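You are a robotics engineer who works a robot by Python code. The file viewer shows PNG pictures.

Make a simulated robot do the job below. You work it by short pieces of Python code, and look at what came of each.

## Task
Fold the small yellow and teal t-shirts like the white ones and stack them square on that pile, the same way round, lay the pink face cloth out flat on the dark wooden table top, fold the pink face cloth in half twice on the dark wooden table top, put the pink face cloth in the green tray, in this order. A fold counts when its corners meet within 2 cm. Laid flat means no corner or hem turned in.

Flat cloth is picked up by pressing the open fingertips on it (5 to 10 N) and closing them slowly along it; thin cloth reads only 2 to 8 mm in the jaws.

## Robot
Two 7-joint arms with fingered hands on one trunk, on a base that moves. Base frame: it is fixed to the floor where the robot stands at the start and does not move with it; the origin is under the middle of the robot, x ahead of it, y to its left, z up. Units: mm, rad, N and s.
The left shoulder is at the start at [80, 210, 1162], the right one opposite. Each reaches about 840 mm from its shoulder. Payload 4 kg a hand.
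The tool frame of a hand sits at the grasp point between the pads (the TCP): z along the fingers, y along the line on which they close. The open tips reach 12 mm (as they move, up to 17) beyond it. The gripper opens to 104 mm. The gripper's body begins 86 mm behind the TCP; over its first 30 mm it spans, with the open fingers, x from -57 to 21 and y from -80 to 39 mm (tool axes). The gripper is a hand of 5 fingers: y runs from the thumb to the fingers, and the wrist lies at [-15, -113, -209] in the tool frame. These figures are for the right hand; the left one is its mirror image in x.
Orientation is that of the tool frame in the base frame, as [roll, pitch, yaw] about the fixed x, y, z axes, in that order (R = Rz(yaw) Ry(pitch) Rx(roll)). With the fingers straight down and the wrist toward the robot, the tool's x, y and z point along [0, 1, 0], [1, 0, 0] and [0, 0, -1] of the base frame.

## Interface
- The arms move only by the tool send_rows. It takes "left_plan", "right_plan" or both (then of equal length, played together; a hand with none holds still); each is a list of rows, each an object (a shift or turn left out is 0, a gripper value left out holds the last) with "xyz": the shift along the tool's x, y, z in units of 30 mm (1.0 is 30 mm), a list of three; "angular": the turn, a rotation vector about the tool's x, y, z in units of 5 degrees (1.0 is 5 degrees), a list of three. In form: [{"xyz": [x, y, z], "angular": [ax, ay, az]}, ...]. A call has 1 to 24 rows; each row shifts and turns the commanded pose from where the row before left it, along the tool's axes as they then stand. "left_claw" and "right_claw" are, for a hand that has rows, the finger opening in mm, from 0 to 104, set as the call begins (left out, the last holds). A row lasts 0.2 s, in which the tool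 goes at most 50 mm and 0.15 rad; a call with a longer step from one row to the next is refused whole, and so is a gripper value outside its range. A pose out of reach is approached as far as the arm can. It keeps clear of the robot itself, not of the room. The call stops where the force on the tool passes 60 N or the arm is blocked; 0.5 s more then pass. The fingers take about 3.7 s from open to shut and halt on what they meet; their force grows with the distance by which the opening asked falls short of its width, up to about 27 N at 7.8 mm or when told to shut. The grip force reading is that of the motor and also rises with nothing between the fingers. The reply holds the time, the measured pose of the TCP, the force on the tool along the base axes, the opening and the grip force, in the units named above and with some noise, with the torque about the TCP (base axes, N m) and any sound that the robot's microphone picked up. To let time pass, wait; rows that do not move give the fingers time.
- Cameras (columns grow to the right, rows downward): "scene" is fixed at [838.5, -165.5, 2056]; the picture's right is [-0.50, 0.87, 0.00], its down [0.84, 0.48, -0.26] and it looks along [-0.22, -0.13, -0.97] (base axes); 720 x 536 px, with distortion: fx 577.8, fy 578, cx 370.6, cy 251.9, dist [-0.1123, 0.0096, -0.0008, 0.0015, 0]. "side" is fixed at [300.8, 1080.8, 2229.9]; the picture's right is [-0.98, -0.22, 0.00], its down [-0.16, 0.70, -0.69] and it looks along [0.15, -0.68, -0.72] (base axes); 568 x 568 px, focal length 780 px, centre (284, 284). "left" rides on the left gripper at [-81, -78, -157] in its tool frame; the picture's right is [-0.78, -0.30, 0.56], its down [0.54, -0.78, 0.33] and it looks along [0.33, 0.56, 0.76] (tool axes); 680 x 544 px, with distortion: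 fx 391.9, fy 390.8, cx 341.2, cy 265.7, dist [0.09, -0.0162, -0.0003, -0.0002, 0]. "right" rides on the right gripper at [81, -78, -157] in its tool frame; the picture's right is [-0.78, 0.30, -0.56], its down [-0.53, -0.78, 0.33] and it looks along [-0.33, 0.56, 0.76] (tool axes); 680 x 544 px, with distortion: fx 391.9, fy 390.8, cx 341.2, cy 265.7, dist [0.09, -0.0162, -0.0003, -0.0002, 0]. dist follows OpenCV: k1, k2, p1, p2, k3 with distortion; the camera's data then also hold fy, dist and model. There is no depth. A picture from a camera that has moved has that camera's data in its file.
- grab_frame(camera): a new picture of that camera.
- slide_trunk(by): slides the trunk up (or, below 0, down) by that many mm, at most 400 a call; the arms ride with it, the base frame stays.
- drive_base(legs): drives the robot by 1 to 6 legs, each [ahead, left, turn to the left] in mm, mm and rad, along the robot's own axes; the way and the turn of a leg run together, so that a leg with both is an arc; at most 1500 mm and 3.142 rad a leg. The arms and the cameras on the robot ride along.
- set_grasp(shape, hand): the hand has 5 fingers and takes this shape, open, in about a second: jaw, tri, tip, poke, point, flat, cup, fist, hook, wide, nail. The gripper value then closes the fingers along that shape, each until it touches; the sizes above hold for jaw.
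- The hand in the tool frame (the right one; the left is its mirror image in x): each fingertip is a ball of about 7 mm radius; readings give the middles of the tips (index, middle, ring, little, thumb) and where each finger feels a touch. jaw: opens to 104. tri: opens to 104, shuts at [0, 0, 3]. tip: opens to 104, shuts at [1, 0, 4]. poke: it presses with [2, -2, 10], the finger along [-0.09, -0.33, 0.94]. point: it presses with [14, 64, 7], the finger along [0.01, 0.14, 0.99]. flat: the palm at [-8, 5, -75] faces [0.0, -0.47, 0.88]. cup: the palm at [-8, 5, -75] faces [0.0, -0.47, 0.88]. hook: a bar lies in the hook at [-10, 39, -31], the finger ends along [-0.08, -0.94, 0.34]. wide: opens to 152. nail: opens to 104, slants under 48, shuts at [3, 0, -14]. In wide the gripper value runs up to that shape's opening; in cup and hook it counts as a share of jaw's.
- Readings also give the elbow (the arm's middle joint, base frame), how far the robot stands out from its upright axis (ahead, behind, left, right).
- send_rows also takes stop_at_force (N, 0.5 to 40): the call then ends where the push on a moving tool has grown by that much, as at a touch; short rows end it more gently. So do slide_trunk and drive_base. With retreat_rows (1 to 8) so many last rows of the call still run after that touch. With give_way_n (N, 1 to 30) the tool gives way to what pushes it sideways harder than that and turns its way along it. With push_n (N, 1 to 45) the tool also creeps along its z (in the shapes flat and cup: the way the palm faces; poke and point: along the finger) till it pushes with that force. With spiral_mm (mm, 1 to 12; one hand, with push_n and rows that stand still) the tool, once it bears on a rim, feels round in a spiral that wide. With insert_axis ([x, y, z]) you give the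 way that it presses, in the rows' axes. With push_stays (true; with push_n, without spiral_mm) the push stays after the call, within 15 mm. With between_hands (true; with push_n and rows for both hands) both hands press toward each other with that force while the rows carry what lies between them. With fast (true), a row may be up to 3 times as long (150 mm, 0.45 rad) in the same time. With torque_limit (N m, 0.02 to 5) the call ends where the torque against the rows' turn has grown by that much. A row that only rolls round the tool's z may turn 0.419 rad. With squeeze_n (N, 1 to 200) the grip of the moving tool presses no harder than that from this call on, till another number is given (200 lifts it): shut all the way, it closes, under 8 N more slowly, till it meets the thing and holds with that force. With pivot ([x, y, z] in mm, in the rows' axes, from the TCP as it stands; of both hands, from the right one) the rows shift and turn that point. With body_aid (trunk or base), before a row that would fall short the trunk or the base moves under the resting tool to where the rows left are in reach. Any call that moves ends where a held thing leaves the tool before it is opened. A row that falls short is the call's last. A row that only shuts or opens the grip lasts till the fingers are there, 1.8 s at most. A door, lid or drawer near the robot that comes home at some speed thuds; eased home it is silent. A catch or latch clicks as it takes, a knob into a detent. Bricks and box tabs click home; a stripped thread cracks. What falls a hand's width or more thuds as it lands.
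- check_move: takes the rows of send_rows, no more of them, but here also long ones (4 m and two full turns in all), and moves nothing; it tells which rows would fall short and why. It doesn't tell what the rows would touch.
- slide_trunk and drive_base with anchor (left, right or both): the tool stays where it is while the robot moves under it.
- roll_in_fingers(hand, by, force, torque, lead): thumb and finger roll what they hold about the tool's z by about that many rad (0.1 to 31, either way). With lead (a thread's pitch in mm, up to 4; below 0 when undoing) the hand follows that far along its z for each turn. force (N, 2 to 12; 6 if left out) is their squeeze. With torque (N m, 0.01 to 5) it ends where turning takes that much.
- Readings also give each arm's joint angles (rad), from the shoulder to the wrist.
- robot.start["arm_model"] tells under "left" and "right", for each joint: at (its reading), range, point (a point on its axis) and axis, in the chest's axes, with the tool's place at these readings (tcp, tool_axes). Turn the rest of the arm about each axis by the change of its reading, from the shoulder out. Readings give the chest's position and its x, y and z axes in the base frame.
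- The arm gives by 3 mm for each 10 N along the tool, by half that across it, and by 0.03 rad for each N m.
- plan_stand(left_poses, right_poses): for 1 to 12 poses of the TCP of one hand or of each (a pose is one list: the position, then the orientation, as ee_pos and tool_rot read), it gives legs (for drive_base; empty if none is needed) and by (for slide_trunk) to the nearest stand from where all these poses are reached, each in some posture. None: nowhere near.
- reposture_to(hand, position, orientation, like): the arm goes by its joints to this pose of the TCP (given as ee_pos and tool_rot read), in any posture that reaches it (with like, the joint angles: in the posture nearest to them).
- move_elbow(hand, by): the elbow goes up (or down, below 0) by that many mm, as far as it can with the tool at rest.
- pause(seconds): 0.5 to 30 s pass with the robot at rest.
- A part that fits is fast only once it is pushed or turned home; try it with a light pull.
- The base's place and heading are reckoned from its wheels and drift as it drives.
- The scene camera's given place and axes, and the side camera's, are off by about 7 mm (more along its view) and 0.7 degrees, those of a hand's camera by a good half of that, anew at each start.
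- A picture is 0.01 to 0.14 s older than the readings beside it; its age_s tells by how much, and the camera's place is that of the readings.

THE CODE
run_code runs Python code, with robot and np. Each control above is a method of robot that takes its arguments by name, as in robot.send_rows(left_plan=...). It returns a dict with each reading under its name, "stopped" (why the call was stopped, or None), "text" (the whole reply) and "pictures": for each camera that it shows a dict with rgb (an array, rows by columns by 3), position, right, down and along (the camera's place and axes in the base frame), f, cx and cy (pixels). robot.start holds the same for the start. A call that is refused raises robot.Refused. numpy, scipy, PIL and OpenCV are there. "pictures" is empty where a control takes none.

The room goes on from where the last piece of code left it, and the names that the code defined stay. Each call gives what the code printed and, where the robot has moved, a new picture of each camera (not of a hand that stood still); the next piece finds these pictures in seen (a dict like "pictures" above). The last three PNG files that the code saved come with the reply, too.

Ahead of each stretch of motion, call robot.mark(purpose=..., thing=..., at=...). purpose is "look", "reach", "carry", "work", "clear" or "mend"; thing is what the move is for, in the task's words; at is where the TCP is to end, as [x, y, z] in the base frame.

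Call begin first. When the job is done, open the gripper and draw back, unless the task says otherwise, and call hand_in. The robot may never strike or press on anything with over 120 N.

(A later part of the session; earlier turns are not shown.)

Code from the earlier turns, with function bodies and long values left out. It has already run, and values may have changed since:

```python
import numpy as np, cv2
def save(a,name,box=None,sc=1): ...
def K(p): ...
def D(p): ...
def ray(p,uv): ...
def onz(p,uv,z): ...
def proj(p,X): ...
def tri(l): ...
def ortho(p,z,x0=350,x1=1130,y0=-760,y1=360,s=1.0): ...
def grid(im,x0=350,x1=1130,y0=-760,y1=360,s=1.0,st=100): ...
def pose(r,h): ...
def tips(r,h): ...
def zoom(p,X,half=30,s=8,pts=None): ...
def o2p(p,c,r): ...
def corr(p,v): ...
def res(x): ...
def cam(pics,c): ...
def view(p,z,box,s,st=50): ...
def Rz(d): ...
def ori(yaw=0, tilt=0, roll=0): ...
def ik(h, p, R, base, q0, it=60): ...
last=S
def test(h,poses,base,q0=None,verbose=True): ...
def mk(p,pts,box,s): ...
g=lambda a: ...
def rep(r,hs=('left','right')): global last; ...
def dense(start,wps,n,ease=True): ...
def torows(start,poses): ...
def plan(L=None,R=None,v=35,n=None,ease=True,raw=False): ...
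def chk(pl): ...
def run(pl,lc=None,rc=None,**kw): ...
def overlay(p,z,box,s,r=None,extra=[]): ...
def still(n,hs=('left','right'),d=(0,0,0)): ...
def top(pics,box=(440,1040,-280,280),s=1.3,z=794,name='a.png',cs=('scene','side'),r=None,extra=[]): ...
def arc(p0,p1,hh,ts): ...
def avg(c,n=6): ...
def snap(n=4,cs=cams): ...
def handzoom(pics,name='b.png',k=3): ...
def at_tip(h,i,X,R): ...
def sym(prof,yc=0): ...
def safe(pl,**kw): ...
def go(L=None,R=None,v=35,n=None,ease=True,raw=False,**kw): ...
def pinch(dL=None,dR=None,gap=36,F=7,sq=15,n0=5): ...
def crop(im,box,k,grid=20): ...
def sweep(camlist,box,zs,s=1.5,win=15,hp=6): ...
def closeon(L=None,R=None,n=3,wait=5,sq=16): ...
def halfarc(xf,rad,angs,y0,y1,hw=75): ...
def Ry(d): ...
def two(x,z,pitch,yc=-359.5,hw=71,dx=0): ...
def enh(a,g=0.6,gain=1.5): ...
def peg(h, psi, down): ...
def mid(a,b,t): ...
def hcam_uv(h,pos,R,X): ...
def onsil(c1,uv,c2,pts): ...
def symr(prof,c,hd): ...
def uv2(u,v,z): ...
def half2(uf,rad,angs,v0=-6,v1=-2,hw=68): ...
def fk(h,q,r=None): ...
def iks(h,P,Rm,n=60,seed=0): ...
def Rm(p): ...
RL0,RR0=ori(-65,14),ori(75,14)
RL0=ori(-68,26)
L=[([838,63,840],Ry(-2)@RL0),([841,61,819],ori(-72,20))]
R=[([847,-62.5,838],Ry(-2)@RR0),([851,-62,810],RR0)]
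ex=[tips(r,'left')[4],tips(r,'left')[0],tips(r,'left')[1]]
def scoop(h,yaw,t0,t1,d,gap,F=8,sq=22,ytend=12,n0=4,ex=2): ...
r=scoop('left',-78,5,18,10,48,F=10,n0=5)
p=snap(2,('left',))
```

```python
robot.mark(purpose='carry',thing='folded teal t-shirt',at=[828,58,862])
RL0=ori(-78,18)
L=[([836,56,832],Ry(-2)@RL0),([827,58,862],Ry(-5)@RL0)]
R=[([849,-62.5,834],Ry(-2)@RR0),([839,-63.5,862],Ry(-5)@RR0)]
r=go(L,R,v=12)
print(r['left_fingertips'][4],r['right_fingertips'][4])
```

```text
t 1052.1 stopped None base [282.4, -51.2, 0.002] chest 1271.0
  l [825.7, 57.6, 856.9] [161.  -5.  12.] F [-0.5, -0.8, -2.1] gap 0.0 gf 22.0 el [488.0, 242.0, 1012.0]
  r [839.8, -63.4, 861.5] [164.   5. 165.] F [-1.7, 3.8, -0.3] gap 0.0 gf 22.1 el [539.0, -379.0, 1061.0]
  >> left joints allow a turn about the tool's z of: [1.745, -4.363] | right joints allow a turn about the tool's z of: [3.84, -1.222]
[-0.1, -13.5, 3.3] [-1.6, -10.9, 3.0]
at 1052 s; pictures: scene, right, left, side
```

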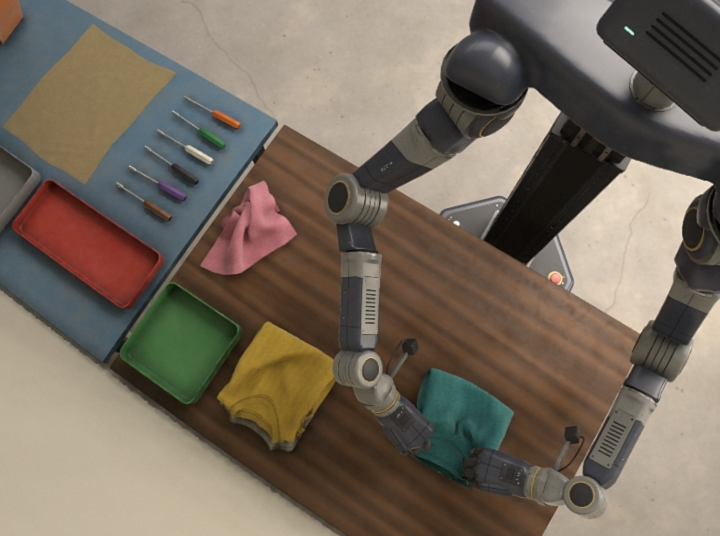

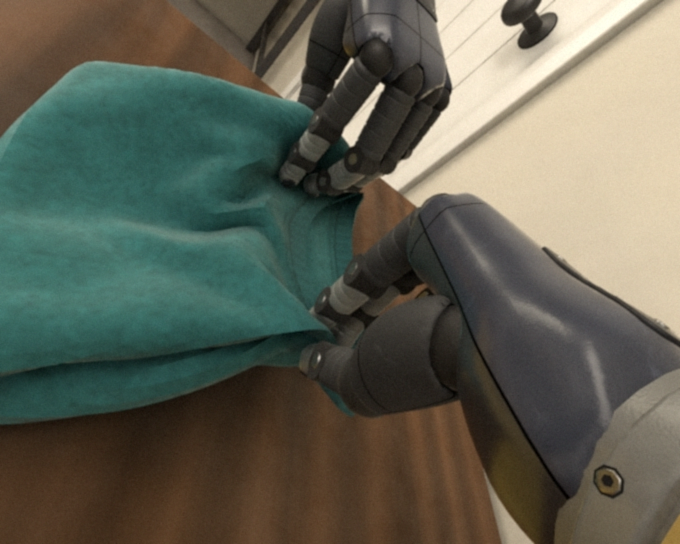

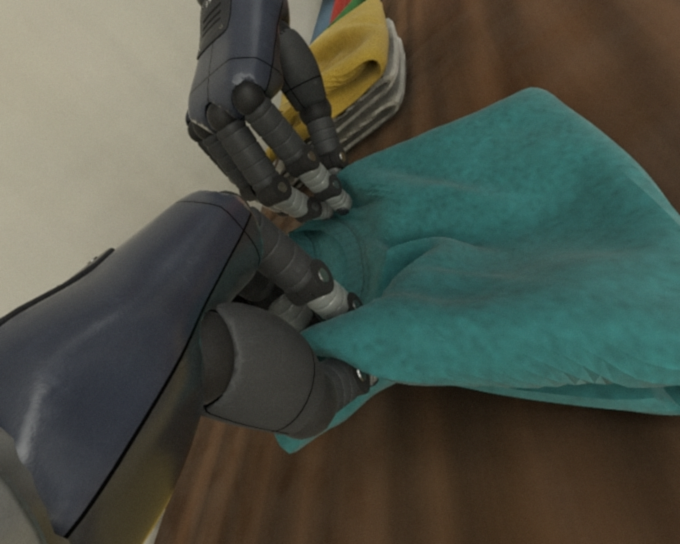

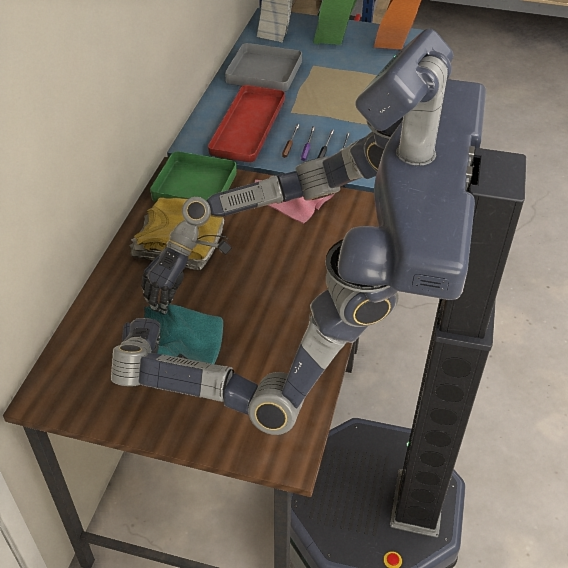

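```python
robot.mark(purpose='carry',thing='folded teal t-shirt',at=[800,57,1040])
RL,RR=Rz(-5)@RL0,Rz(-5)@RR0
def two(x,z,pitch,yc=-364,hw=61,dx=-1.5): return ([x+dx,yc+hw,z],Ry(pitch)@RL),([x-dx,yc-hw,z],Ry(pitch)@RR)
L=[([806,57,905],Ry(-9)@RL0),([788,57,955],Ry(-14)@Rz(-1)@RL0),([788,57,1000],Ry(-17)@Rz(-3)@RL0),two(800,1040,-18,-4)[0]]
R=[([818,-64.5,905],Ry(-9)@RR0),([799,-65,955],Ry(-14)@Rz(-1)@RR0),([795,-65,1000],Ry(-17)@Rz(-3)@RR0),two(800,1040,-18,-4)[1]]
r=go(L,R,v=18)
print(r['left_fingertips'][4],r['right_fingertips'][4])
```

```text
t 1056.3 stopped None base [282.4, -51.2, 0.002] chest 1271.6
  l [797.4, 57.3, 1040.6] [159. -18.   8.] F [-1.6, -0.7, -1.7] gap 0.0 gf 22.1 el [492.0, 264.0, 1023.0]
  r [801.5, -65.2, 1039.0] [160.  17. 159.] F [-0.1, 2.5, -0.2] gap 0.0 gf 21.6 el [521.0, -433.0, 1086.0]
  >> left joints allow a turn about the tool's z of: [2.443, -2.618] | right joints allow a turn about the tool's z of: [4.538, -2.967]
[-0.1, -13.5, 3.3] [-1.6, -10.9, 3.0]
at 1056 s; pictures: scene, right, left, side
```

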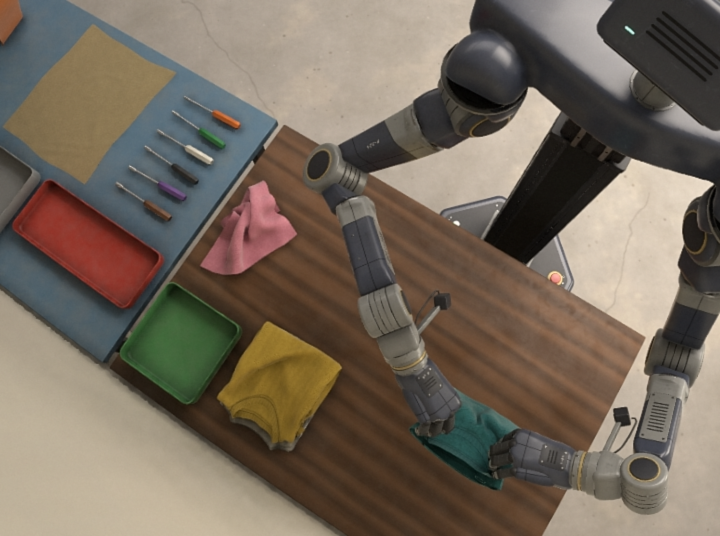

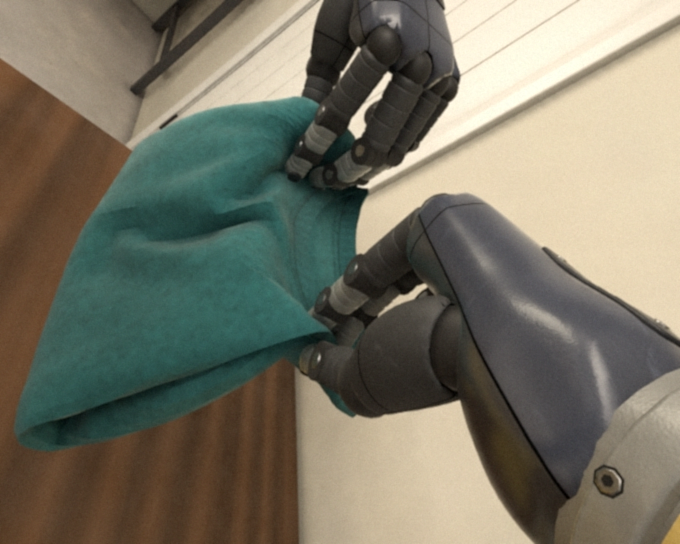

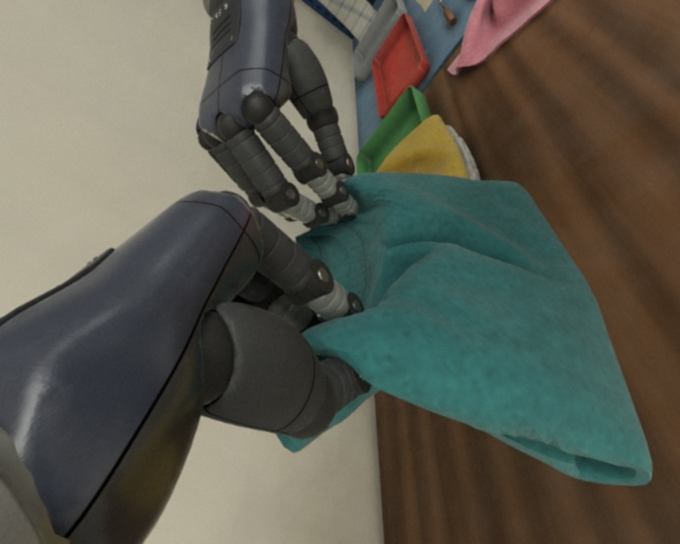

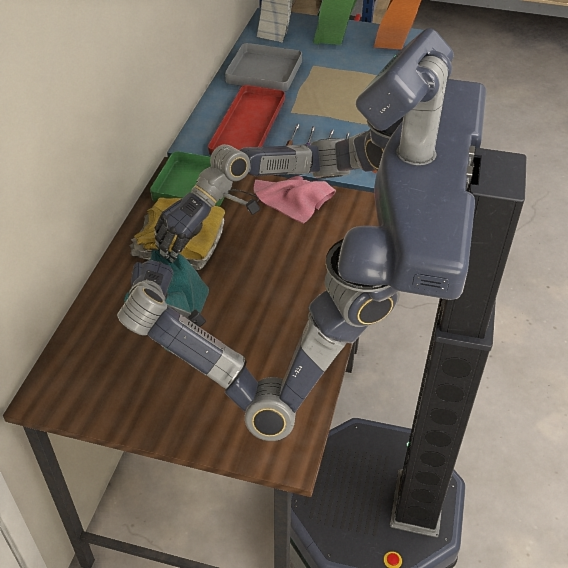

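```python
cl,cr=cam(seen,'left'),cam(seen,'right')
print(tri([(cl,(650,478)),(cr,(133,147))]),tri([(cl,(520,183)),(cr,(18,440))]))
robot.mark(purpose='carry',thing='folded teal t-shirt',at=[857,-243,1040])
r=robot.drive_base(legs=[[52,-298,0]]); rep(r,['left','right'])
print(r['left_fingertips'][4],r['right_fingertips'][4])
p=snap(3)
save(enh(np.hstack([overlay(cam(p,c),845,(740,1040,-500,-220),2.4,None,[]) for c in ('left','right')]),0.85,1.2),'a.png')
```

```text
(array([746.7, 108.9, 929.6]), [3.3, 3.3]) (array([733.2, -91.1, 925.1]), [0.4, 0.4])
t 1058.3 stopped None base [328.1, -349.7, 0.002] chest 1271.6
  l [849.0, -244.1, 1040.6] [160. -18.   8.] F [-0.9, -1.4, -1.0] gap 0.0 gf 21.8 el [543.0, -34.0, 1023.0]
  r [853.6, -366.9, 1039.0] [159.  17. 159.] F [-0.4, 3.6, -2.2] gap 0.0 gf 21.9 el [574.0, -731.0, 1086.0]
[-0.1, -13.5, 3.3] [-1.6, -10.9, 3.0]
at 1059 s; pictures: scene, right, left, side, a.png
```

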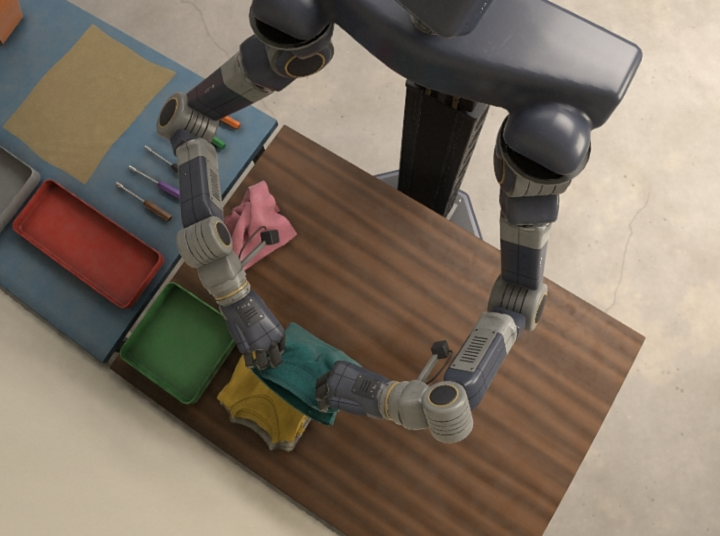

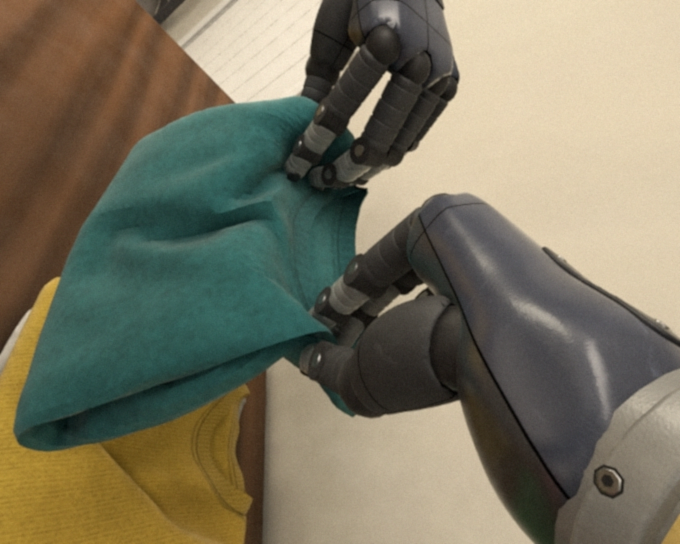

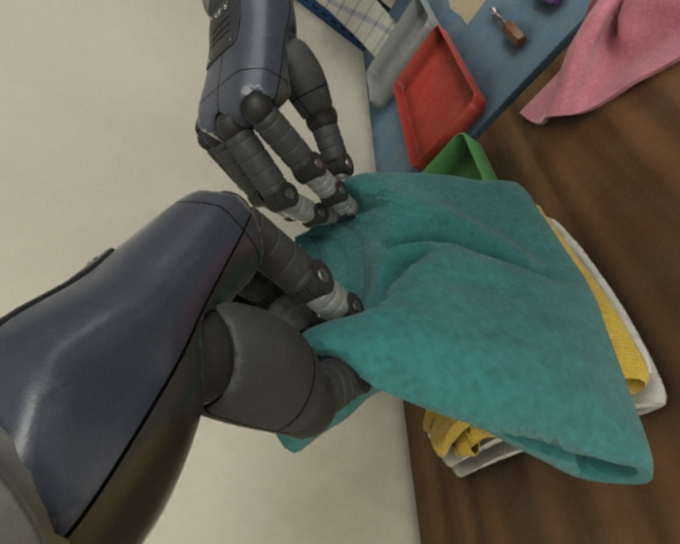

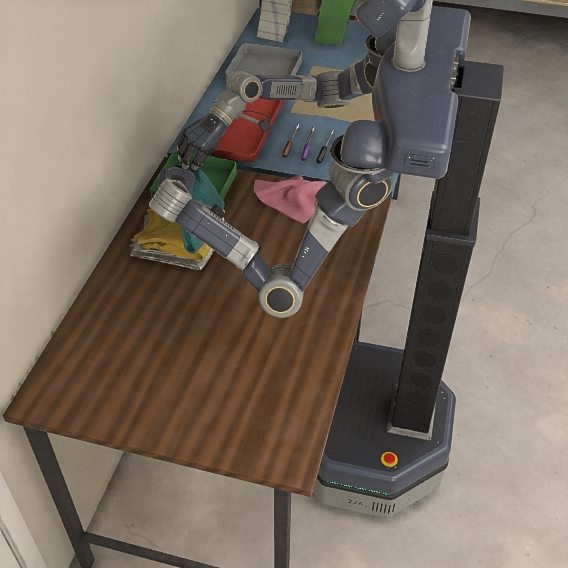

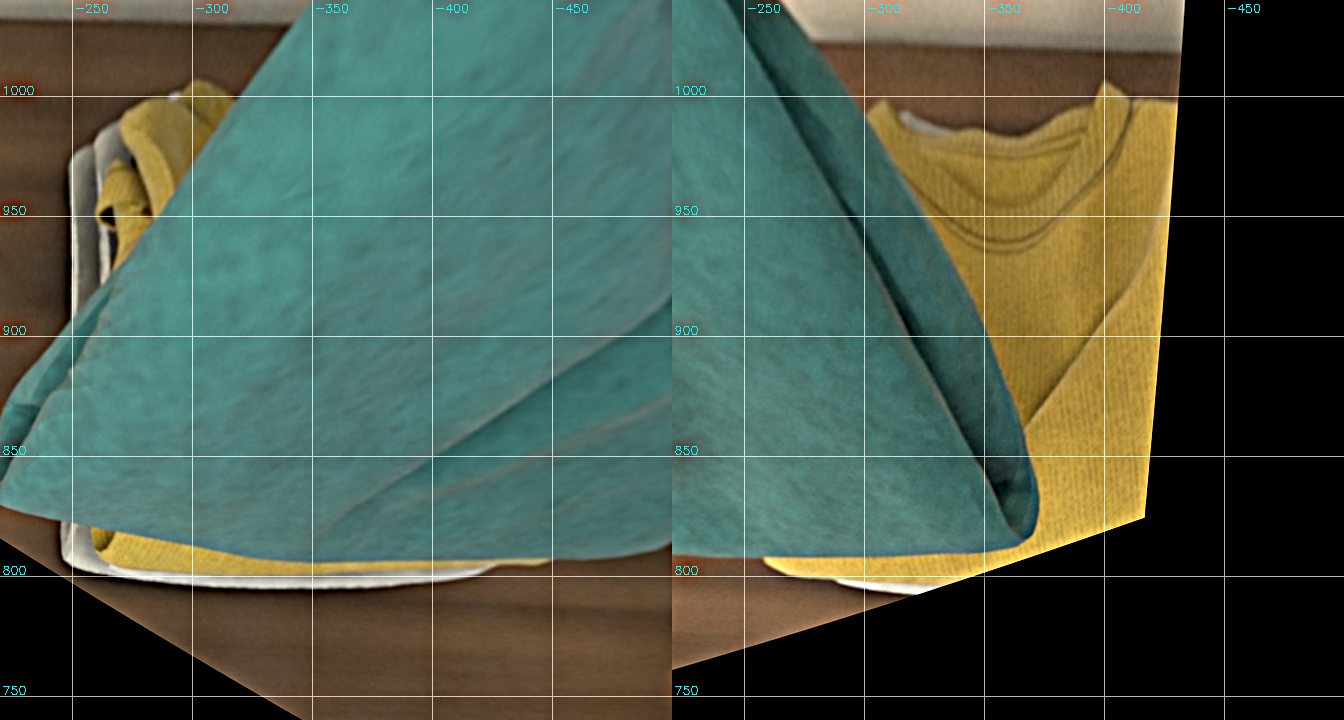

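```python
robot.mark(purpose='carry',thing='folded teal t-shirt',at=[954,-304,874])
YC=-365
W=[two(853,1030,-18,-345,dx=-2.5),two(857,1005,-17,YC,dx=-3),two(862,985,-15,YC,dx=-3)]
full=W+[two(880,968,-12,YC),two(912,944,-8,YC),two(937,912,-4,YC),two(950,886,-2,YC),two(955,873,0,YC),two(955,880,0,YC,hw=100)]
print(robot.check_move(**plan([w[0] for w in full],[w[1] for w in full],raw=True))['text'][:200])
r=go([w[0] for w in W],[w[1] for w in W],v=14)
p=snap(3)
save(enh(np.hstack([overlay(cam(p,c),860,(740,1040,-500,-220),2.4,None,[]) for c in ('left','scene')]),0.85,1.2),'a.png')
```

```text
every row is in reach
left fingertips at the last pose, as now bent (base frame): [[946.0, -268.0, 876.0], [966.0, -264.0, 876.0], [981.0, -260.0, 879.0], [995.0, -255.0, 892.0], [951.0, -251.0, 873.0
t 1061.7 stopped None base [328.1, -349.7, 0.002] chest 1271.7
  l [858.2, -301.4, 984.7] [160. -15.   7.] F [-0.6, -1.3, -1.0] gap 0.0 gf 22.5 el [544.0, -59.0, 1015.0]
  r [864.1, -423.2, 985.0] [161.  14. 160.] F [-0.9, 2.3, 0.2] gap 0.0 gf 21.9 el [535.0, -742.0, 1067.0]
  >> left joints allow a turn about the tool's z of: [2.443, -2.967] | right joints allow a turn about the tool's z of: [2.618, -2.793]
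at 1062 s; pictures: scene, right, left, side, a.png
```

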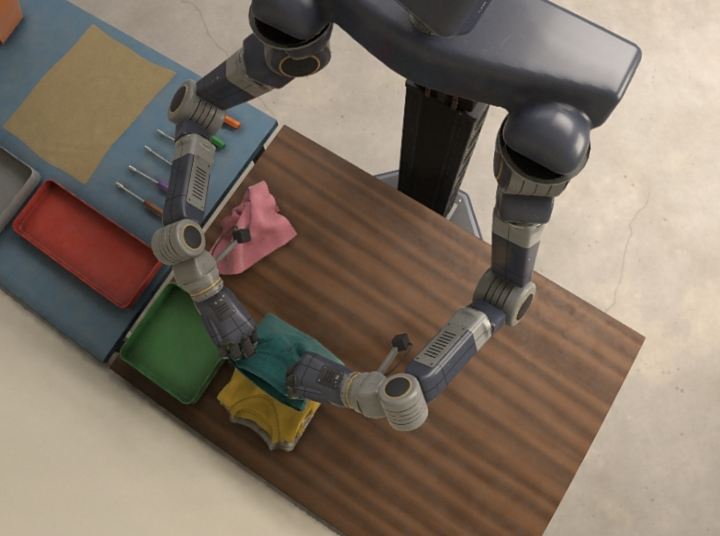

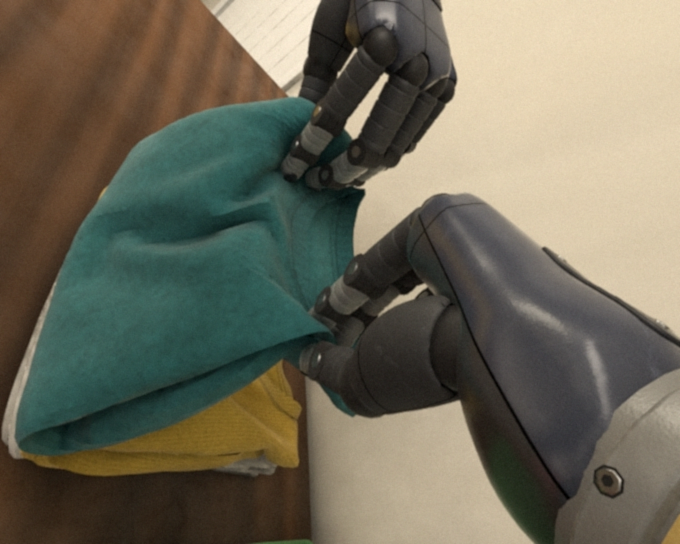

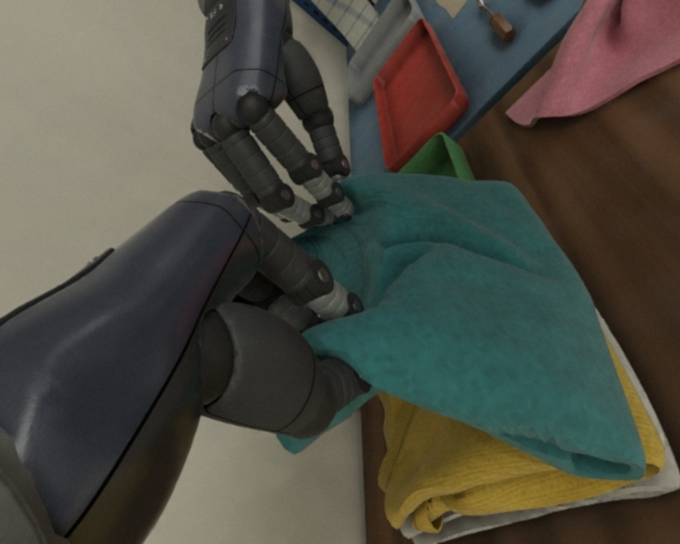

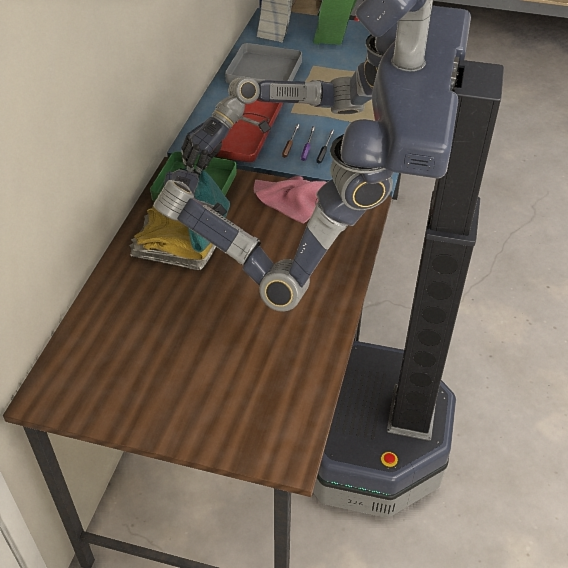

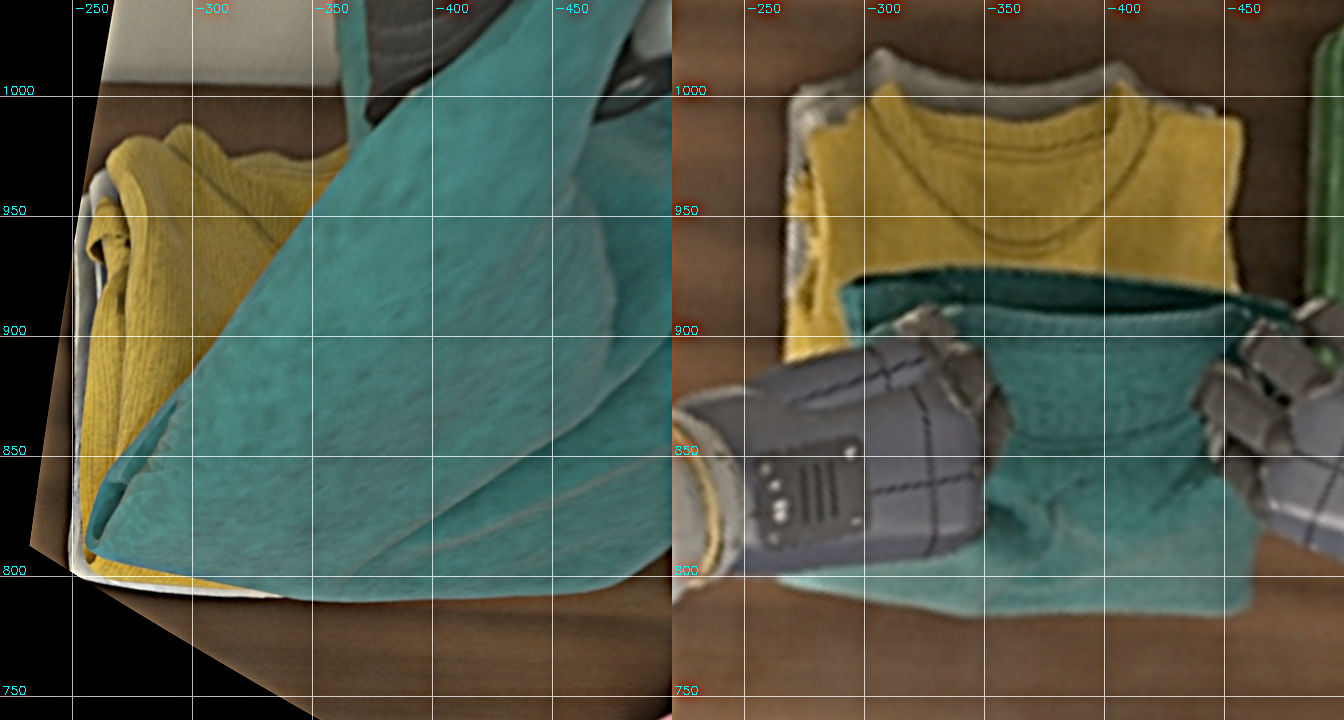

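```python
W=[two(876,975,-13,YC,dx=-3),two(893,961,-11,YC,dx=-3),two(917,941,-8,YC,dx=-2.5),two(938,912,-4,YC,dx=-2.5),two(948,890,-2,YC,dx=-2.5)]
r=go([w[0] for w in W],[w[1] for w in W],v=12)
p=snap(3)
top(p,box=(760,1050,-500,-230),s=2.7,z=868,name='a.png',r=last)
```

```text
t 1065.9 stopped None base [328.1, -349.7, 0.002] chest 1271.8
  l [945.6, -303.6, 889.8] [162.  -2.   7.] F [-1.7, -1.4, 0.5] gap 0.0 gf 21.9 el [632.0, -88.0, 1076.0]
  r [950.9, -426.3, 890.2] [166.   2. 160.] F [-0.4, 2.1, 0.1] gap 0.0 gf 22.0 el [619.0, -682.0, 1092.0]
  >> left joints allow a turn about the tool's z of: [0.349, -3.316] | right joints allow a turn about the tool's z of: [3.142, -0.698]
at 1066 s; pictures: scene, right, left, side, a.png
```

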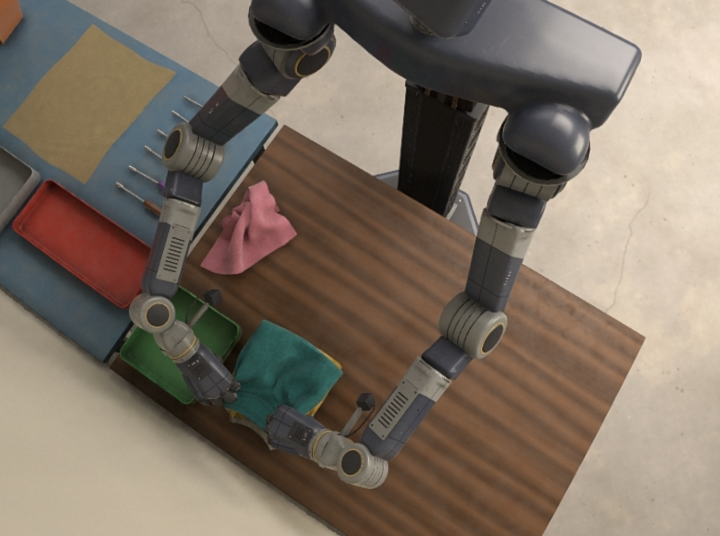

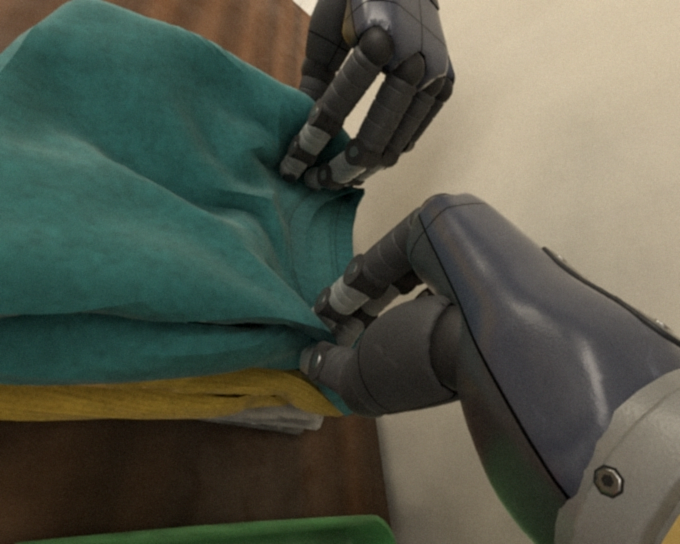

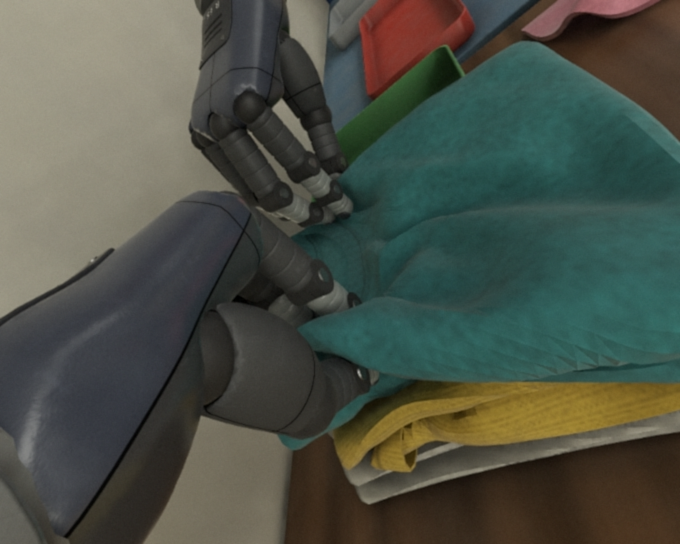

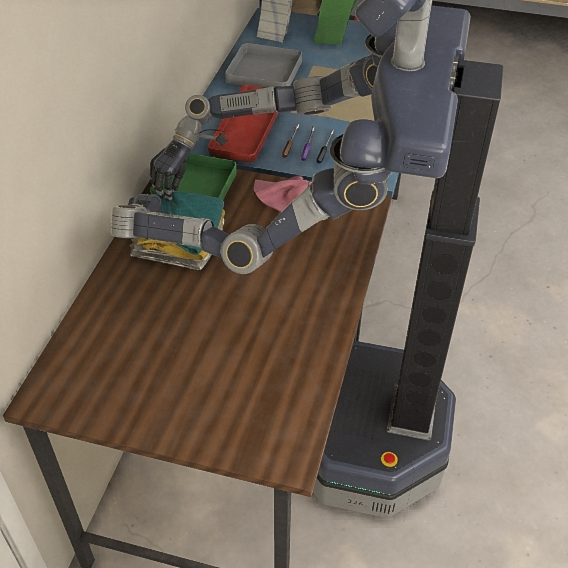

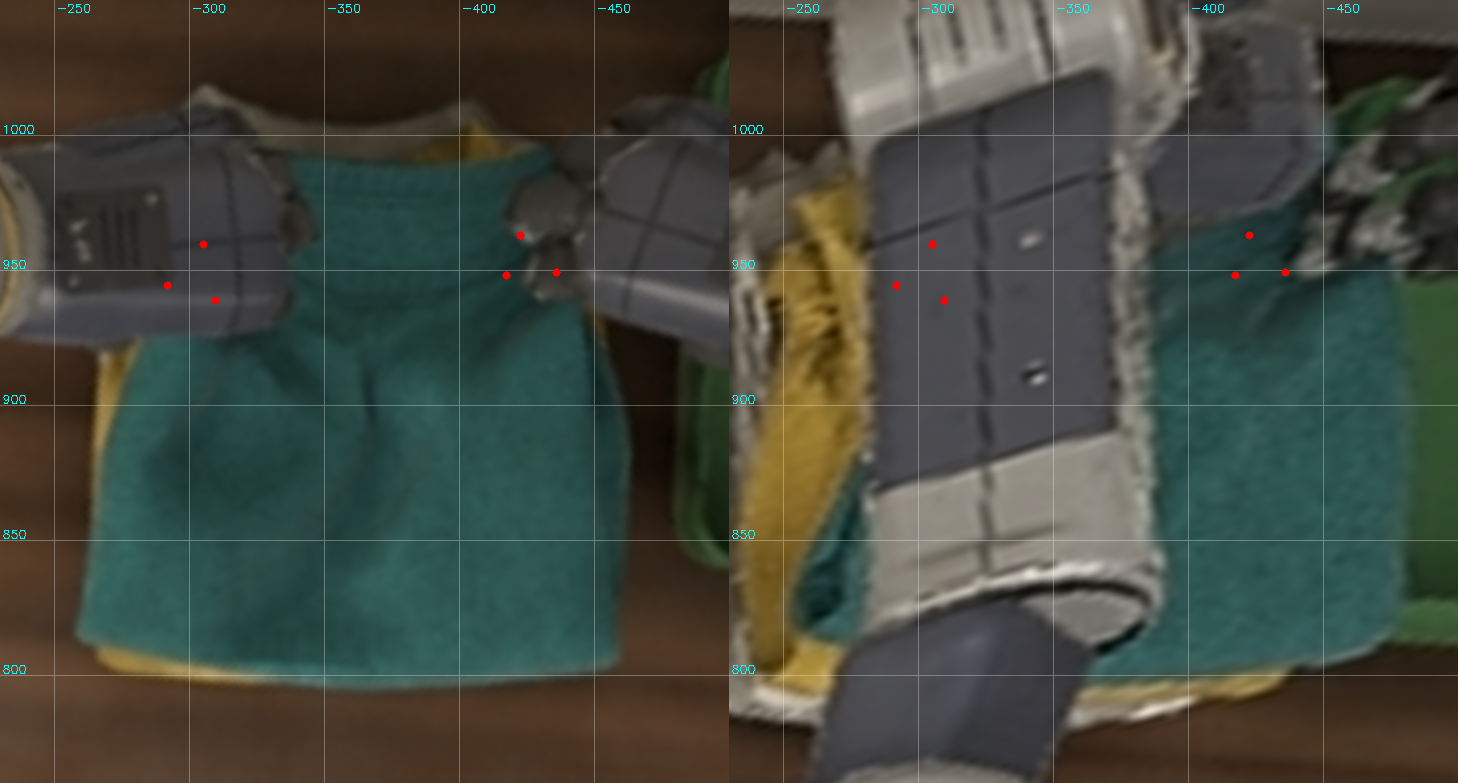

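```python
W=[two(953,874,0,YC,hw=62,dx=-2.5),two(955,863,0,YC,hw=64,dx=-2.5)]
r=go([w[0] for w in W],[w[1] for w in W],v=10)
robot.mark(purpose='clear',thing='folded teal t-shirt',at=[945,-250,920])
W=[two(955,862,0,YC+1,hw=82,dx=-2.5)]
r=go([w[0] for w in W],[w[1] for w in W],n=7,ease=False,lc=42,rc=42)
W=[two(954,866,0,YC+3,hw=104,dx=-2.5),two(950,886,0,YC+3,hw=120,dx=-2.5),two(935,930,0,YC+3,hw=140,dx=-2.5)]
r=go([w[0] for w in W],[w[1] for w in W],v=16)
p=snap(4)
top(p,box=(760,1050,-500,-230),s=2.7,z=868,name='a.png',r=last)
```

```text
t 1067.0 stopped None base [328.0, -349.7, 0.002] chest 1271.9
  l [952.3, -301.8, 864.3] [162.   0.   7.] F [-1.4, -2.4, 2.4] gap 0.0 gf 22.0 el [652.0, -104.0, 1096.0]
  r [957.5, -428.7, 864.4] [166.   0. 160.] F [-0.9, 5.1, 2.6] gap 0.0 gf 22.2 el [627.0, -665.0, 1091.0]
  >> left joints allow a turn about the tool's z of: [0.0, -3.142] | right joints allow a turn about the tool's z of: [0.524, -0.349]
t 1069.8 stopped None base [328.1, -349.7, 0.002] chest 1271.8
  l [953.3, -281.0, 861.2] [162.   0.   7.] F [-0.8, -1.2, -0.4] gap 43.5 gf 0.0 el [651.0, -96.0, 1097.0]
  r [957.3, -446.0, 860.9] [166.  -0. 160.] F [0.5, 2.6, 1.0] gap 41.7 gf 0.1 el [624.0, -669.0, 1090.0]
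  >> left joints allow a turn about the tool's z of: [0.0, -3.142] | right joints allow a turn about the tool's z of: [0.698, -0.349]
t 1072.8 stopped None base [328.1, -349.7, 0.002] chest 1271.9
  l [932.4, -222.4, 931.1] [162.  -0.   7.] F [-1.6, -0.3, -1.6] gap 42.6 gf 0.1 el [622.0, -44.0, 1081.0]
  r [937.6, -501.3, 930.1] [166.   0. 160.] F [-0.2, 2.8, -1.4] gap 41.7 gf 0.0 el [600.0, -721.0, 1103.0]
  >> left joints allow a turn about the tool's z of: [0.524, -3.665] | right joints allow a turn about the tool's z of: [3.491, -0.698]
at 1073 s; pictures: scene, right, left, side, a.png
```

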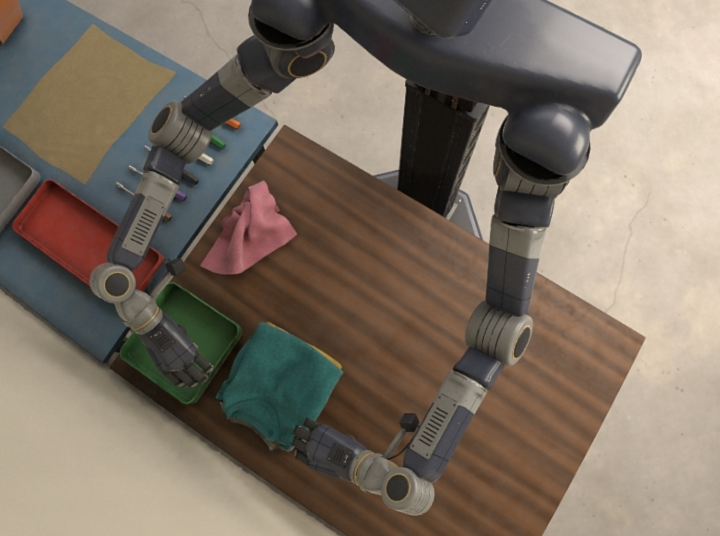

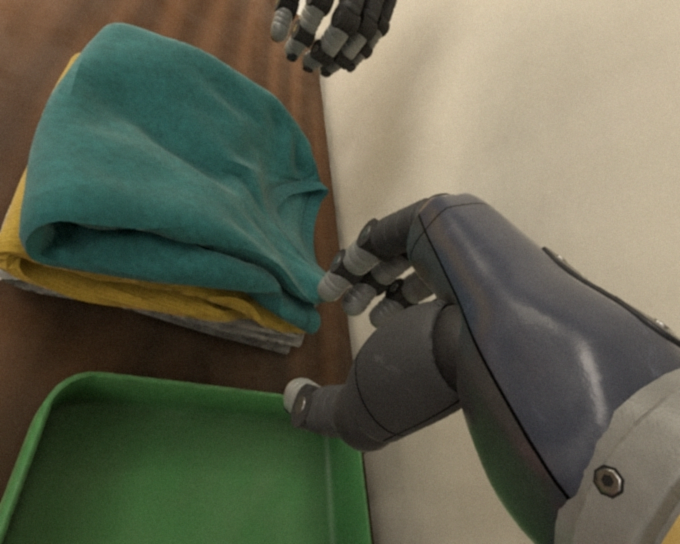

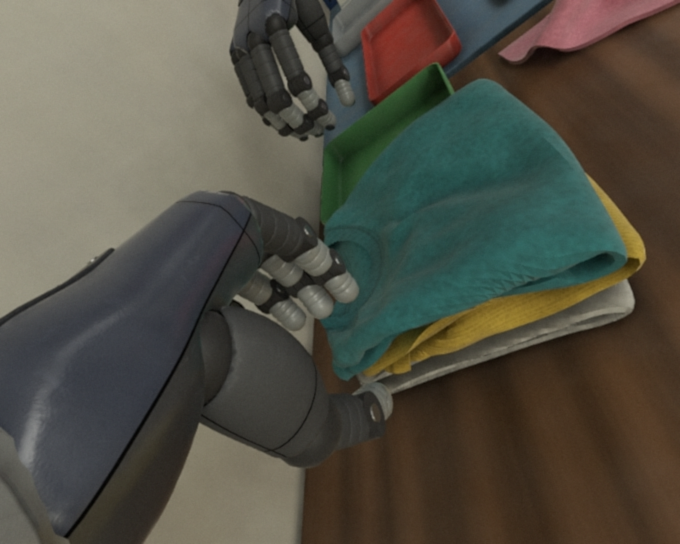

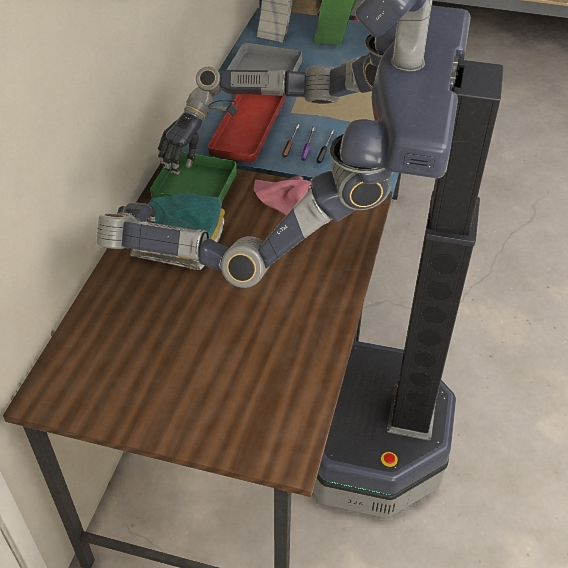

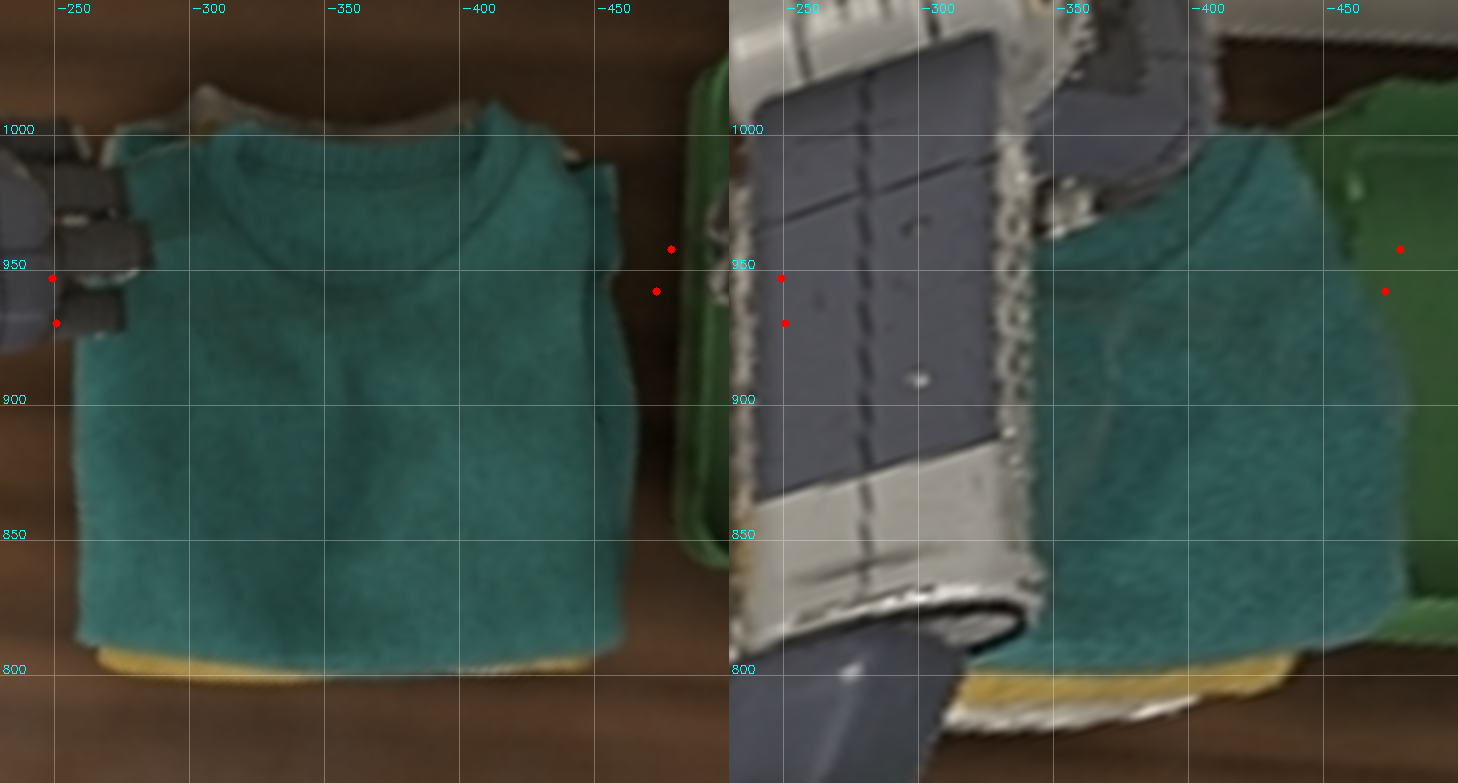

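```python
p=snap(8,('scene','side'))
a=overlay(cam(p,'scene'),797,(490,810,-720,-480),3,None,[]); b=overlay(cam(p,'side'),797,(490,810,-720,-480),3,None,[])
save(enh(np.hstack([a,b]),1.0,1.05),'a.png')
save(crop(p['scene']['rgb'],(190,170,310,290),8),'b.png')
```

```text
at 1073 s; pictures: a.png, b.png
```

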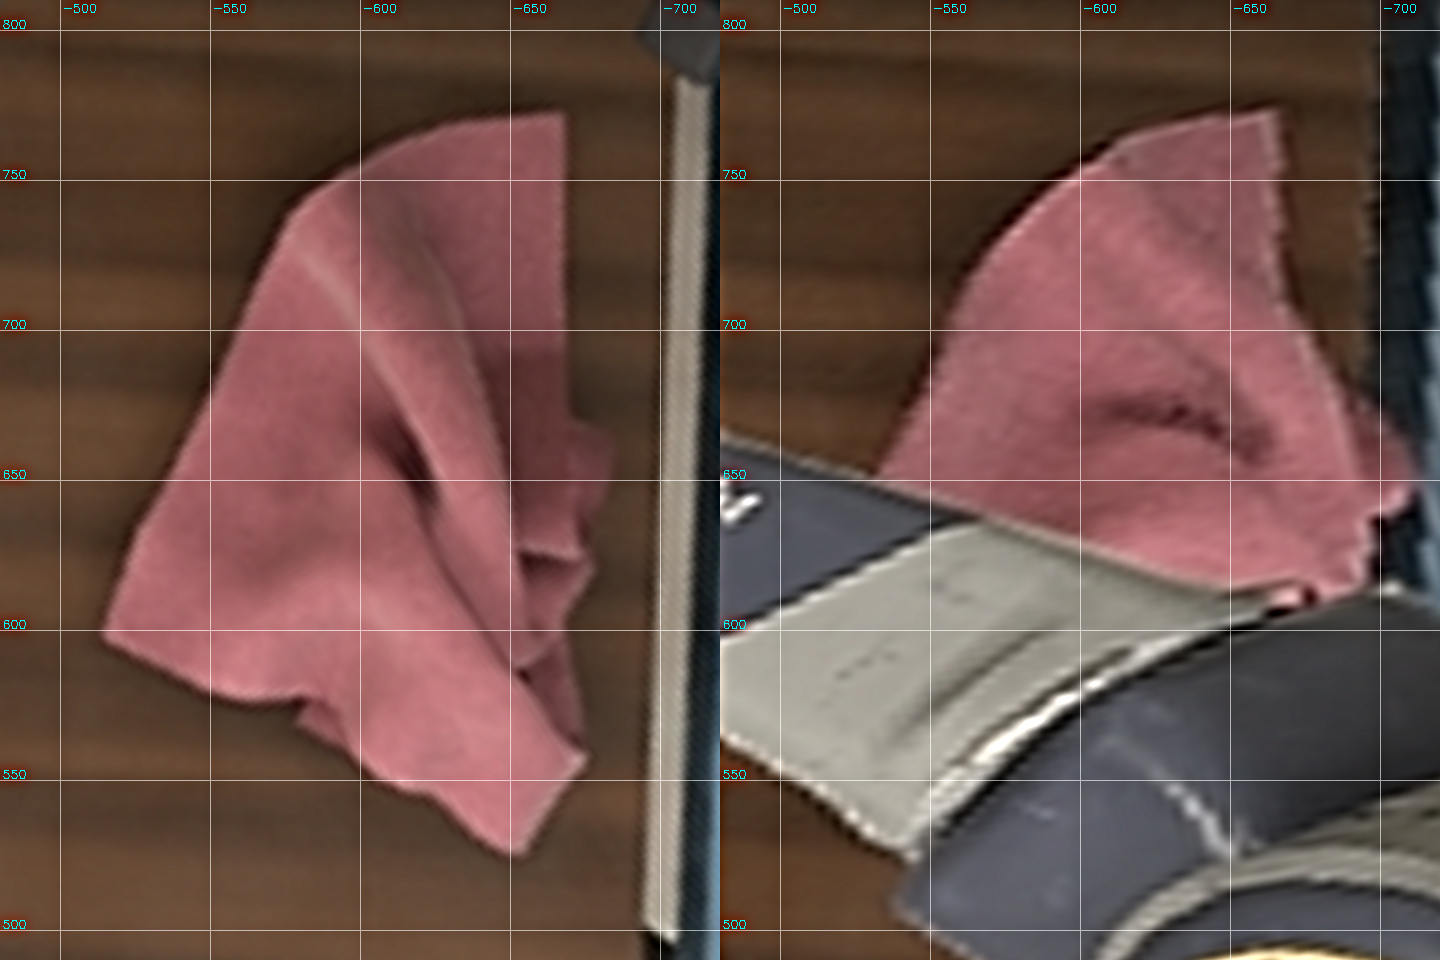

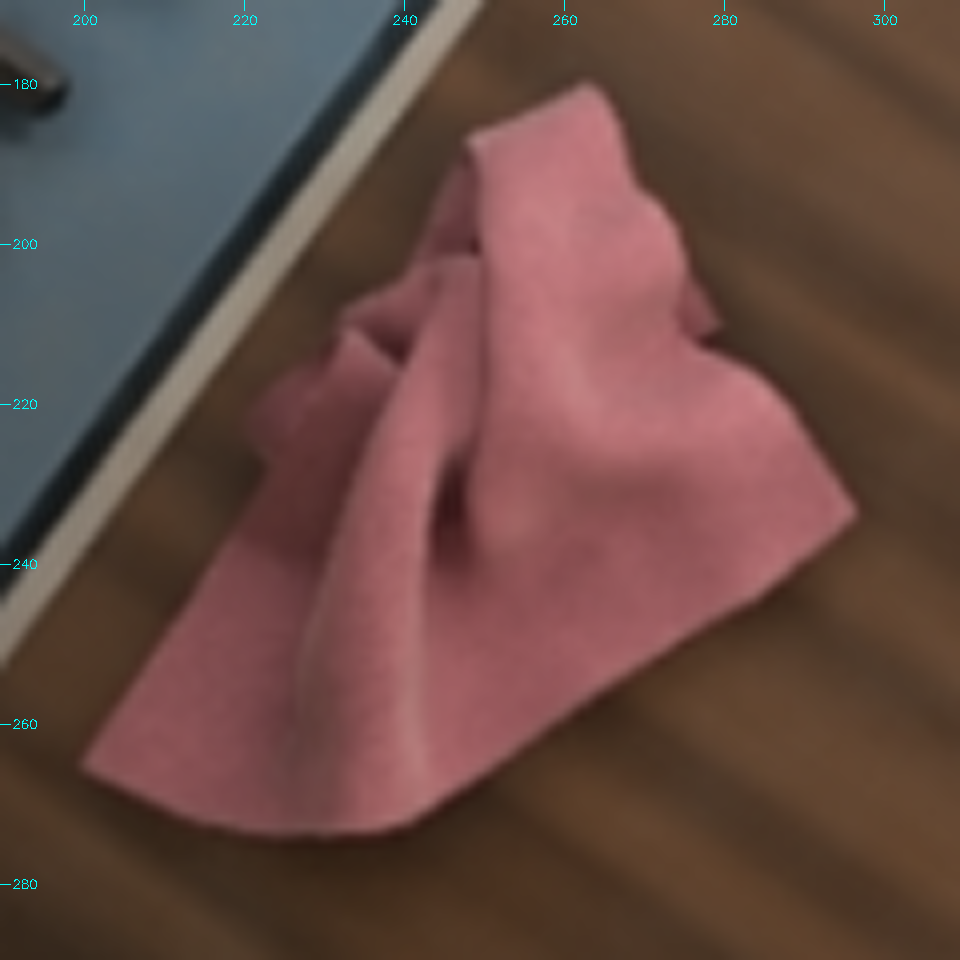

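```python
print(last['stands out'])
robot.mark(purpose='reach',thing='pink face cloth corners',at=[612,-538,850])
r=robot.drive_base(legs=[[-118,-8,0]]); rep(r,['left','right'])
L=[([760,-300,935],ori(-70,12)),([660,-460,905],ori(-50,6)),([612,-530,858],ori(-42,4))]
R=[([800,-560,925],ori(80,10)),([770,-625,890],ori(96,6)),([752,-640,856],ori(102,4))]
c=robot.check_move(**plan(L+[([612,-538,803],ori(-42,4))],R+[([750,-638,803],ori(102,4))],raw=True)); print(c['text'][:600])
```

```text
[670.0, 270.0, 370.0, 450.0]
t 1074.7 stopped None base [214.7, -358.2, -0.002] chest 1271.9
  l [814.5, -229.7, 930.7] [162.  -0.   7.] F [-1.2, 0.5, -0.8] gap 42.6 gf 0.0 el [504.0, -52.0, 1081.0]
  r [820.1, -508.8, 929.8] [166.   0. 160.] F [1.2, 1.0, -0.4] gap 41.7 gf 0.0 el [483.0, -729.0, 1103.0]
every row is in reach
left fingertips at the last pose, as now bent (base frame): [[628.0, -561.0, 801.0], [640.0, -549.0, 801.0], [651.0, -537.0, 805.0], [662.0, -525.0, 817.0], [590.0, -518.0, 798.0]]
right fingertips at the last pose, as now bent (base frame): [[738.0, -612.0, 801.0], [755.0, -608.0, 801.0], [772.0, -605.0, 805.0], [786.0, -601.0, 817.0], [756.0, -666.0, 798.0]]
at 1075 s; pictures: scene, right, left, side
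```

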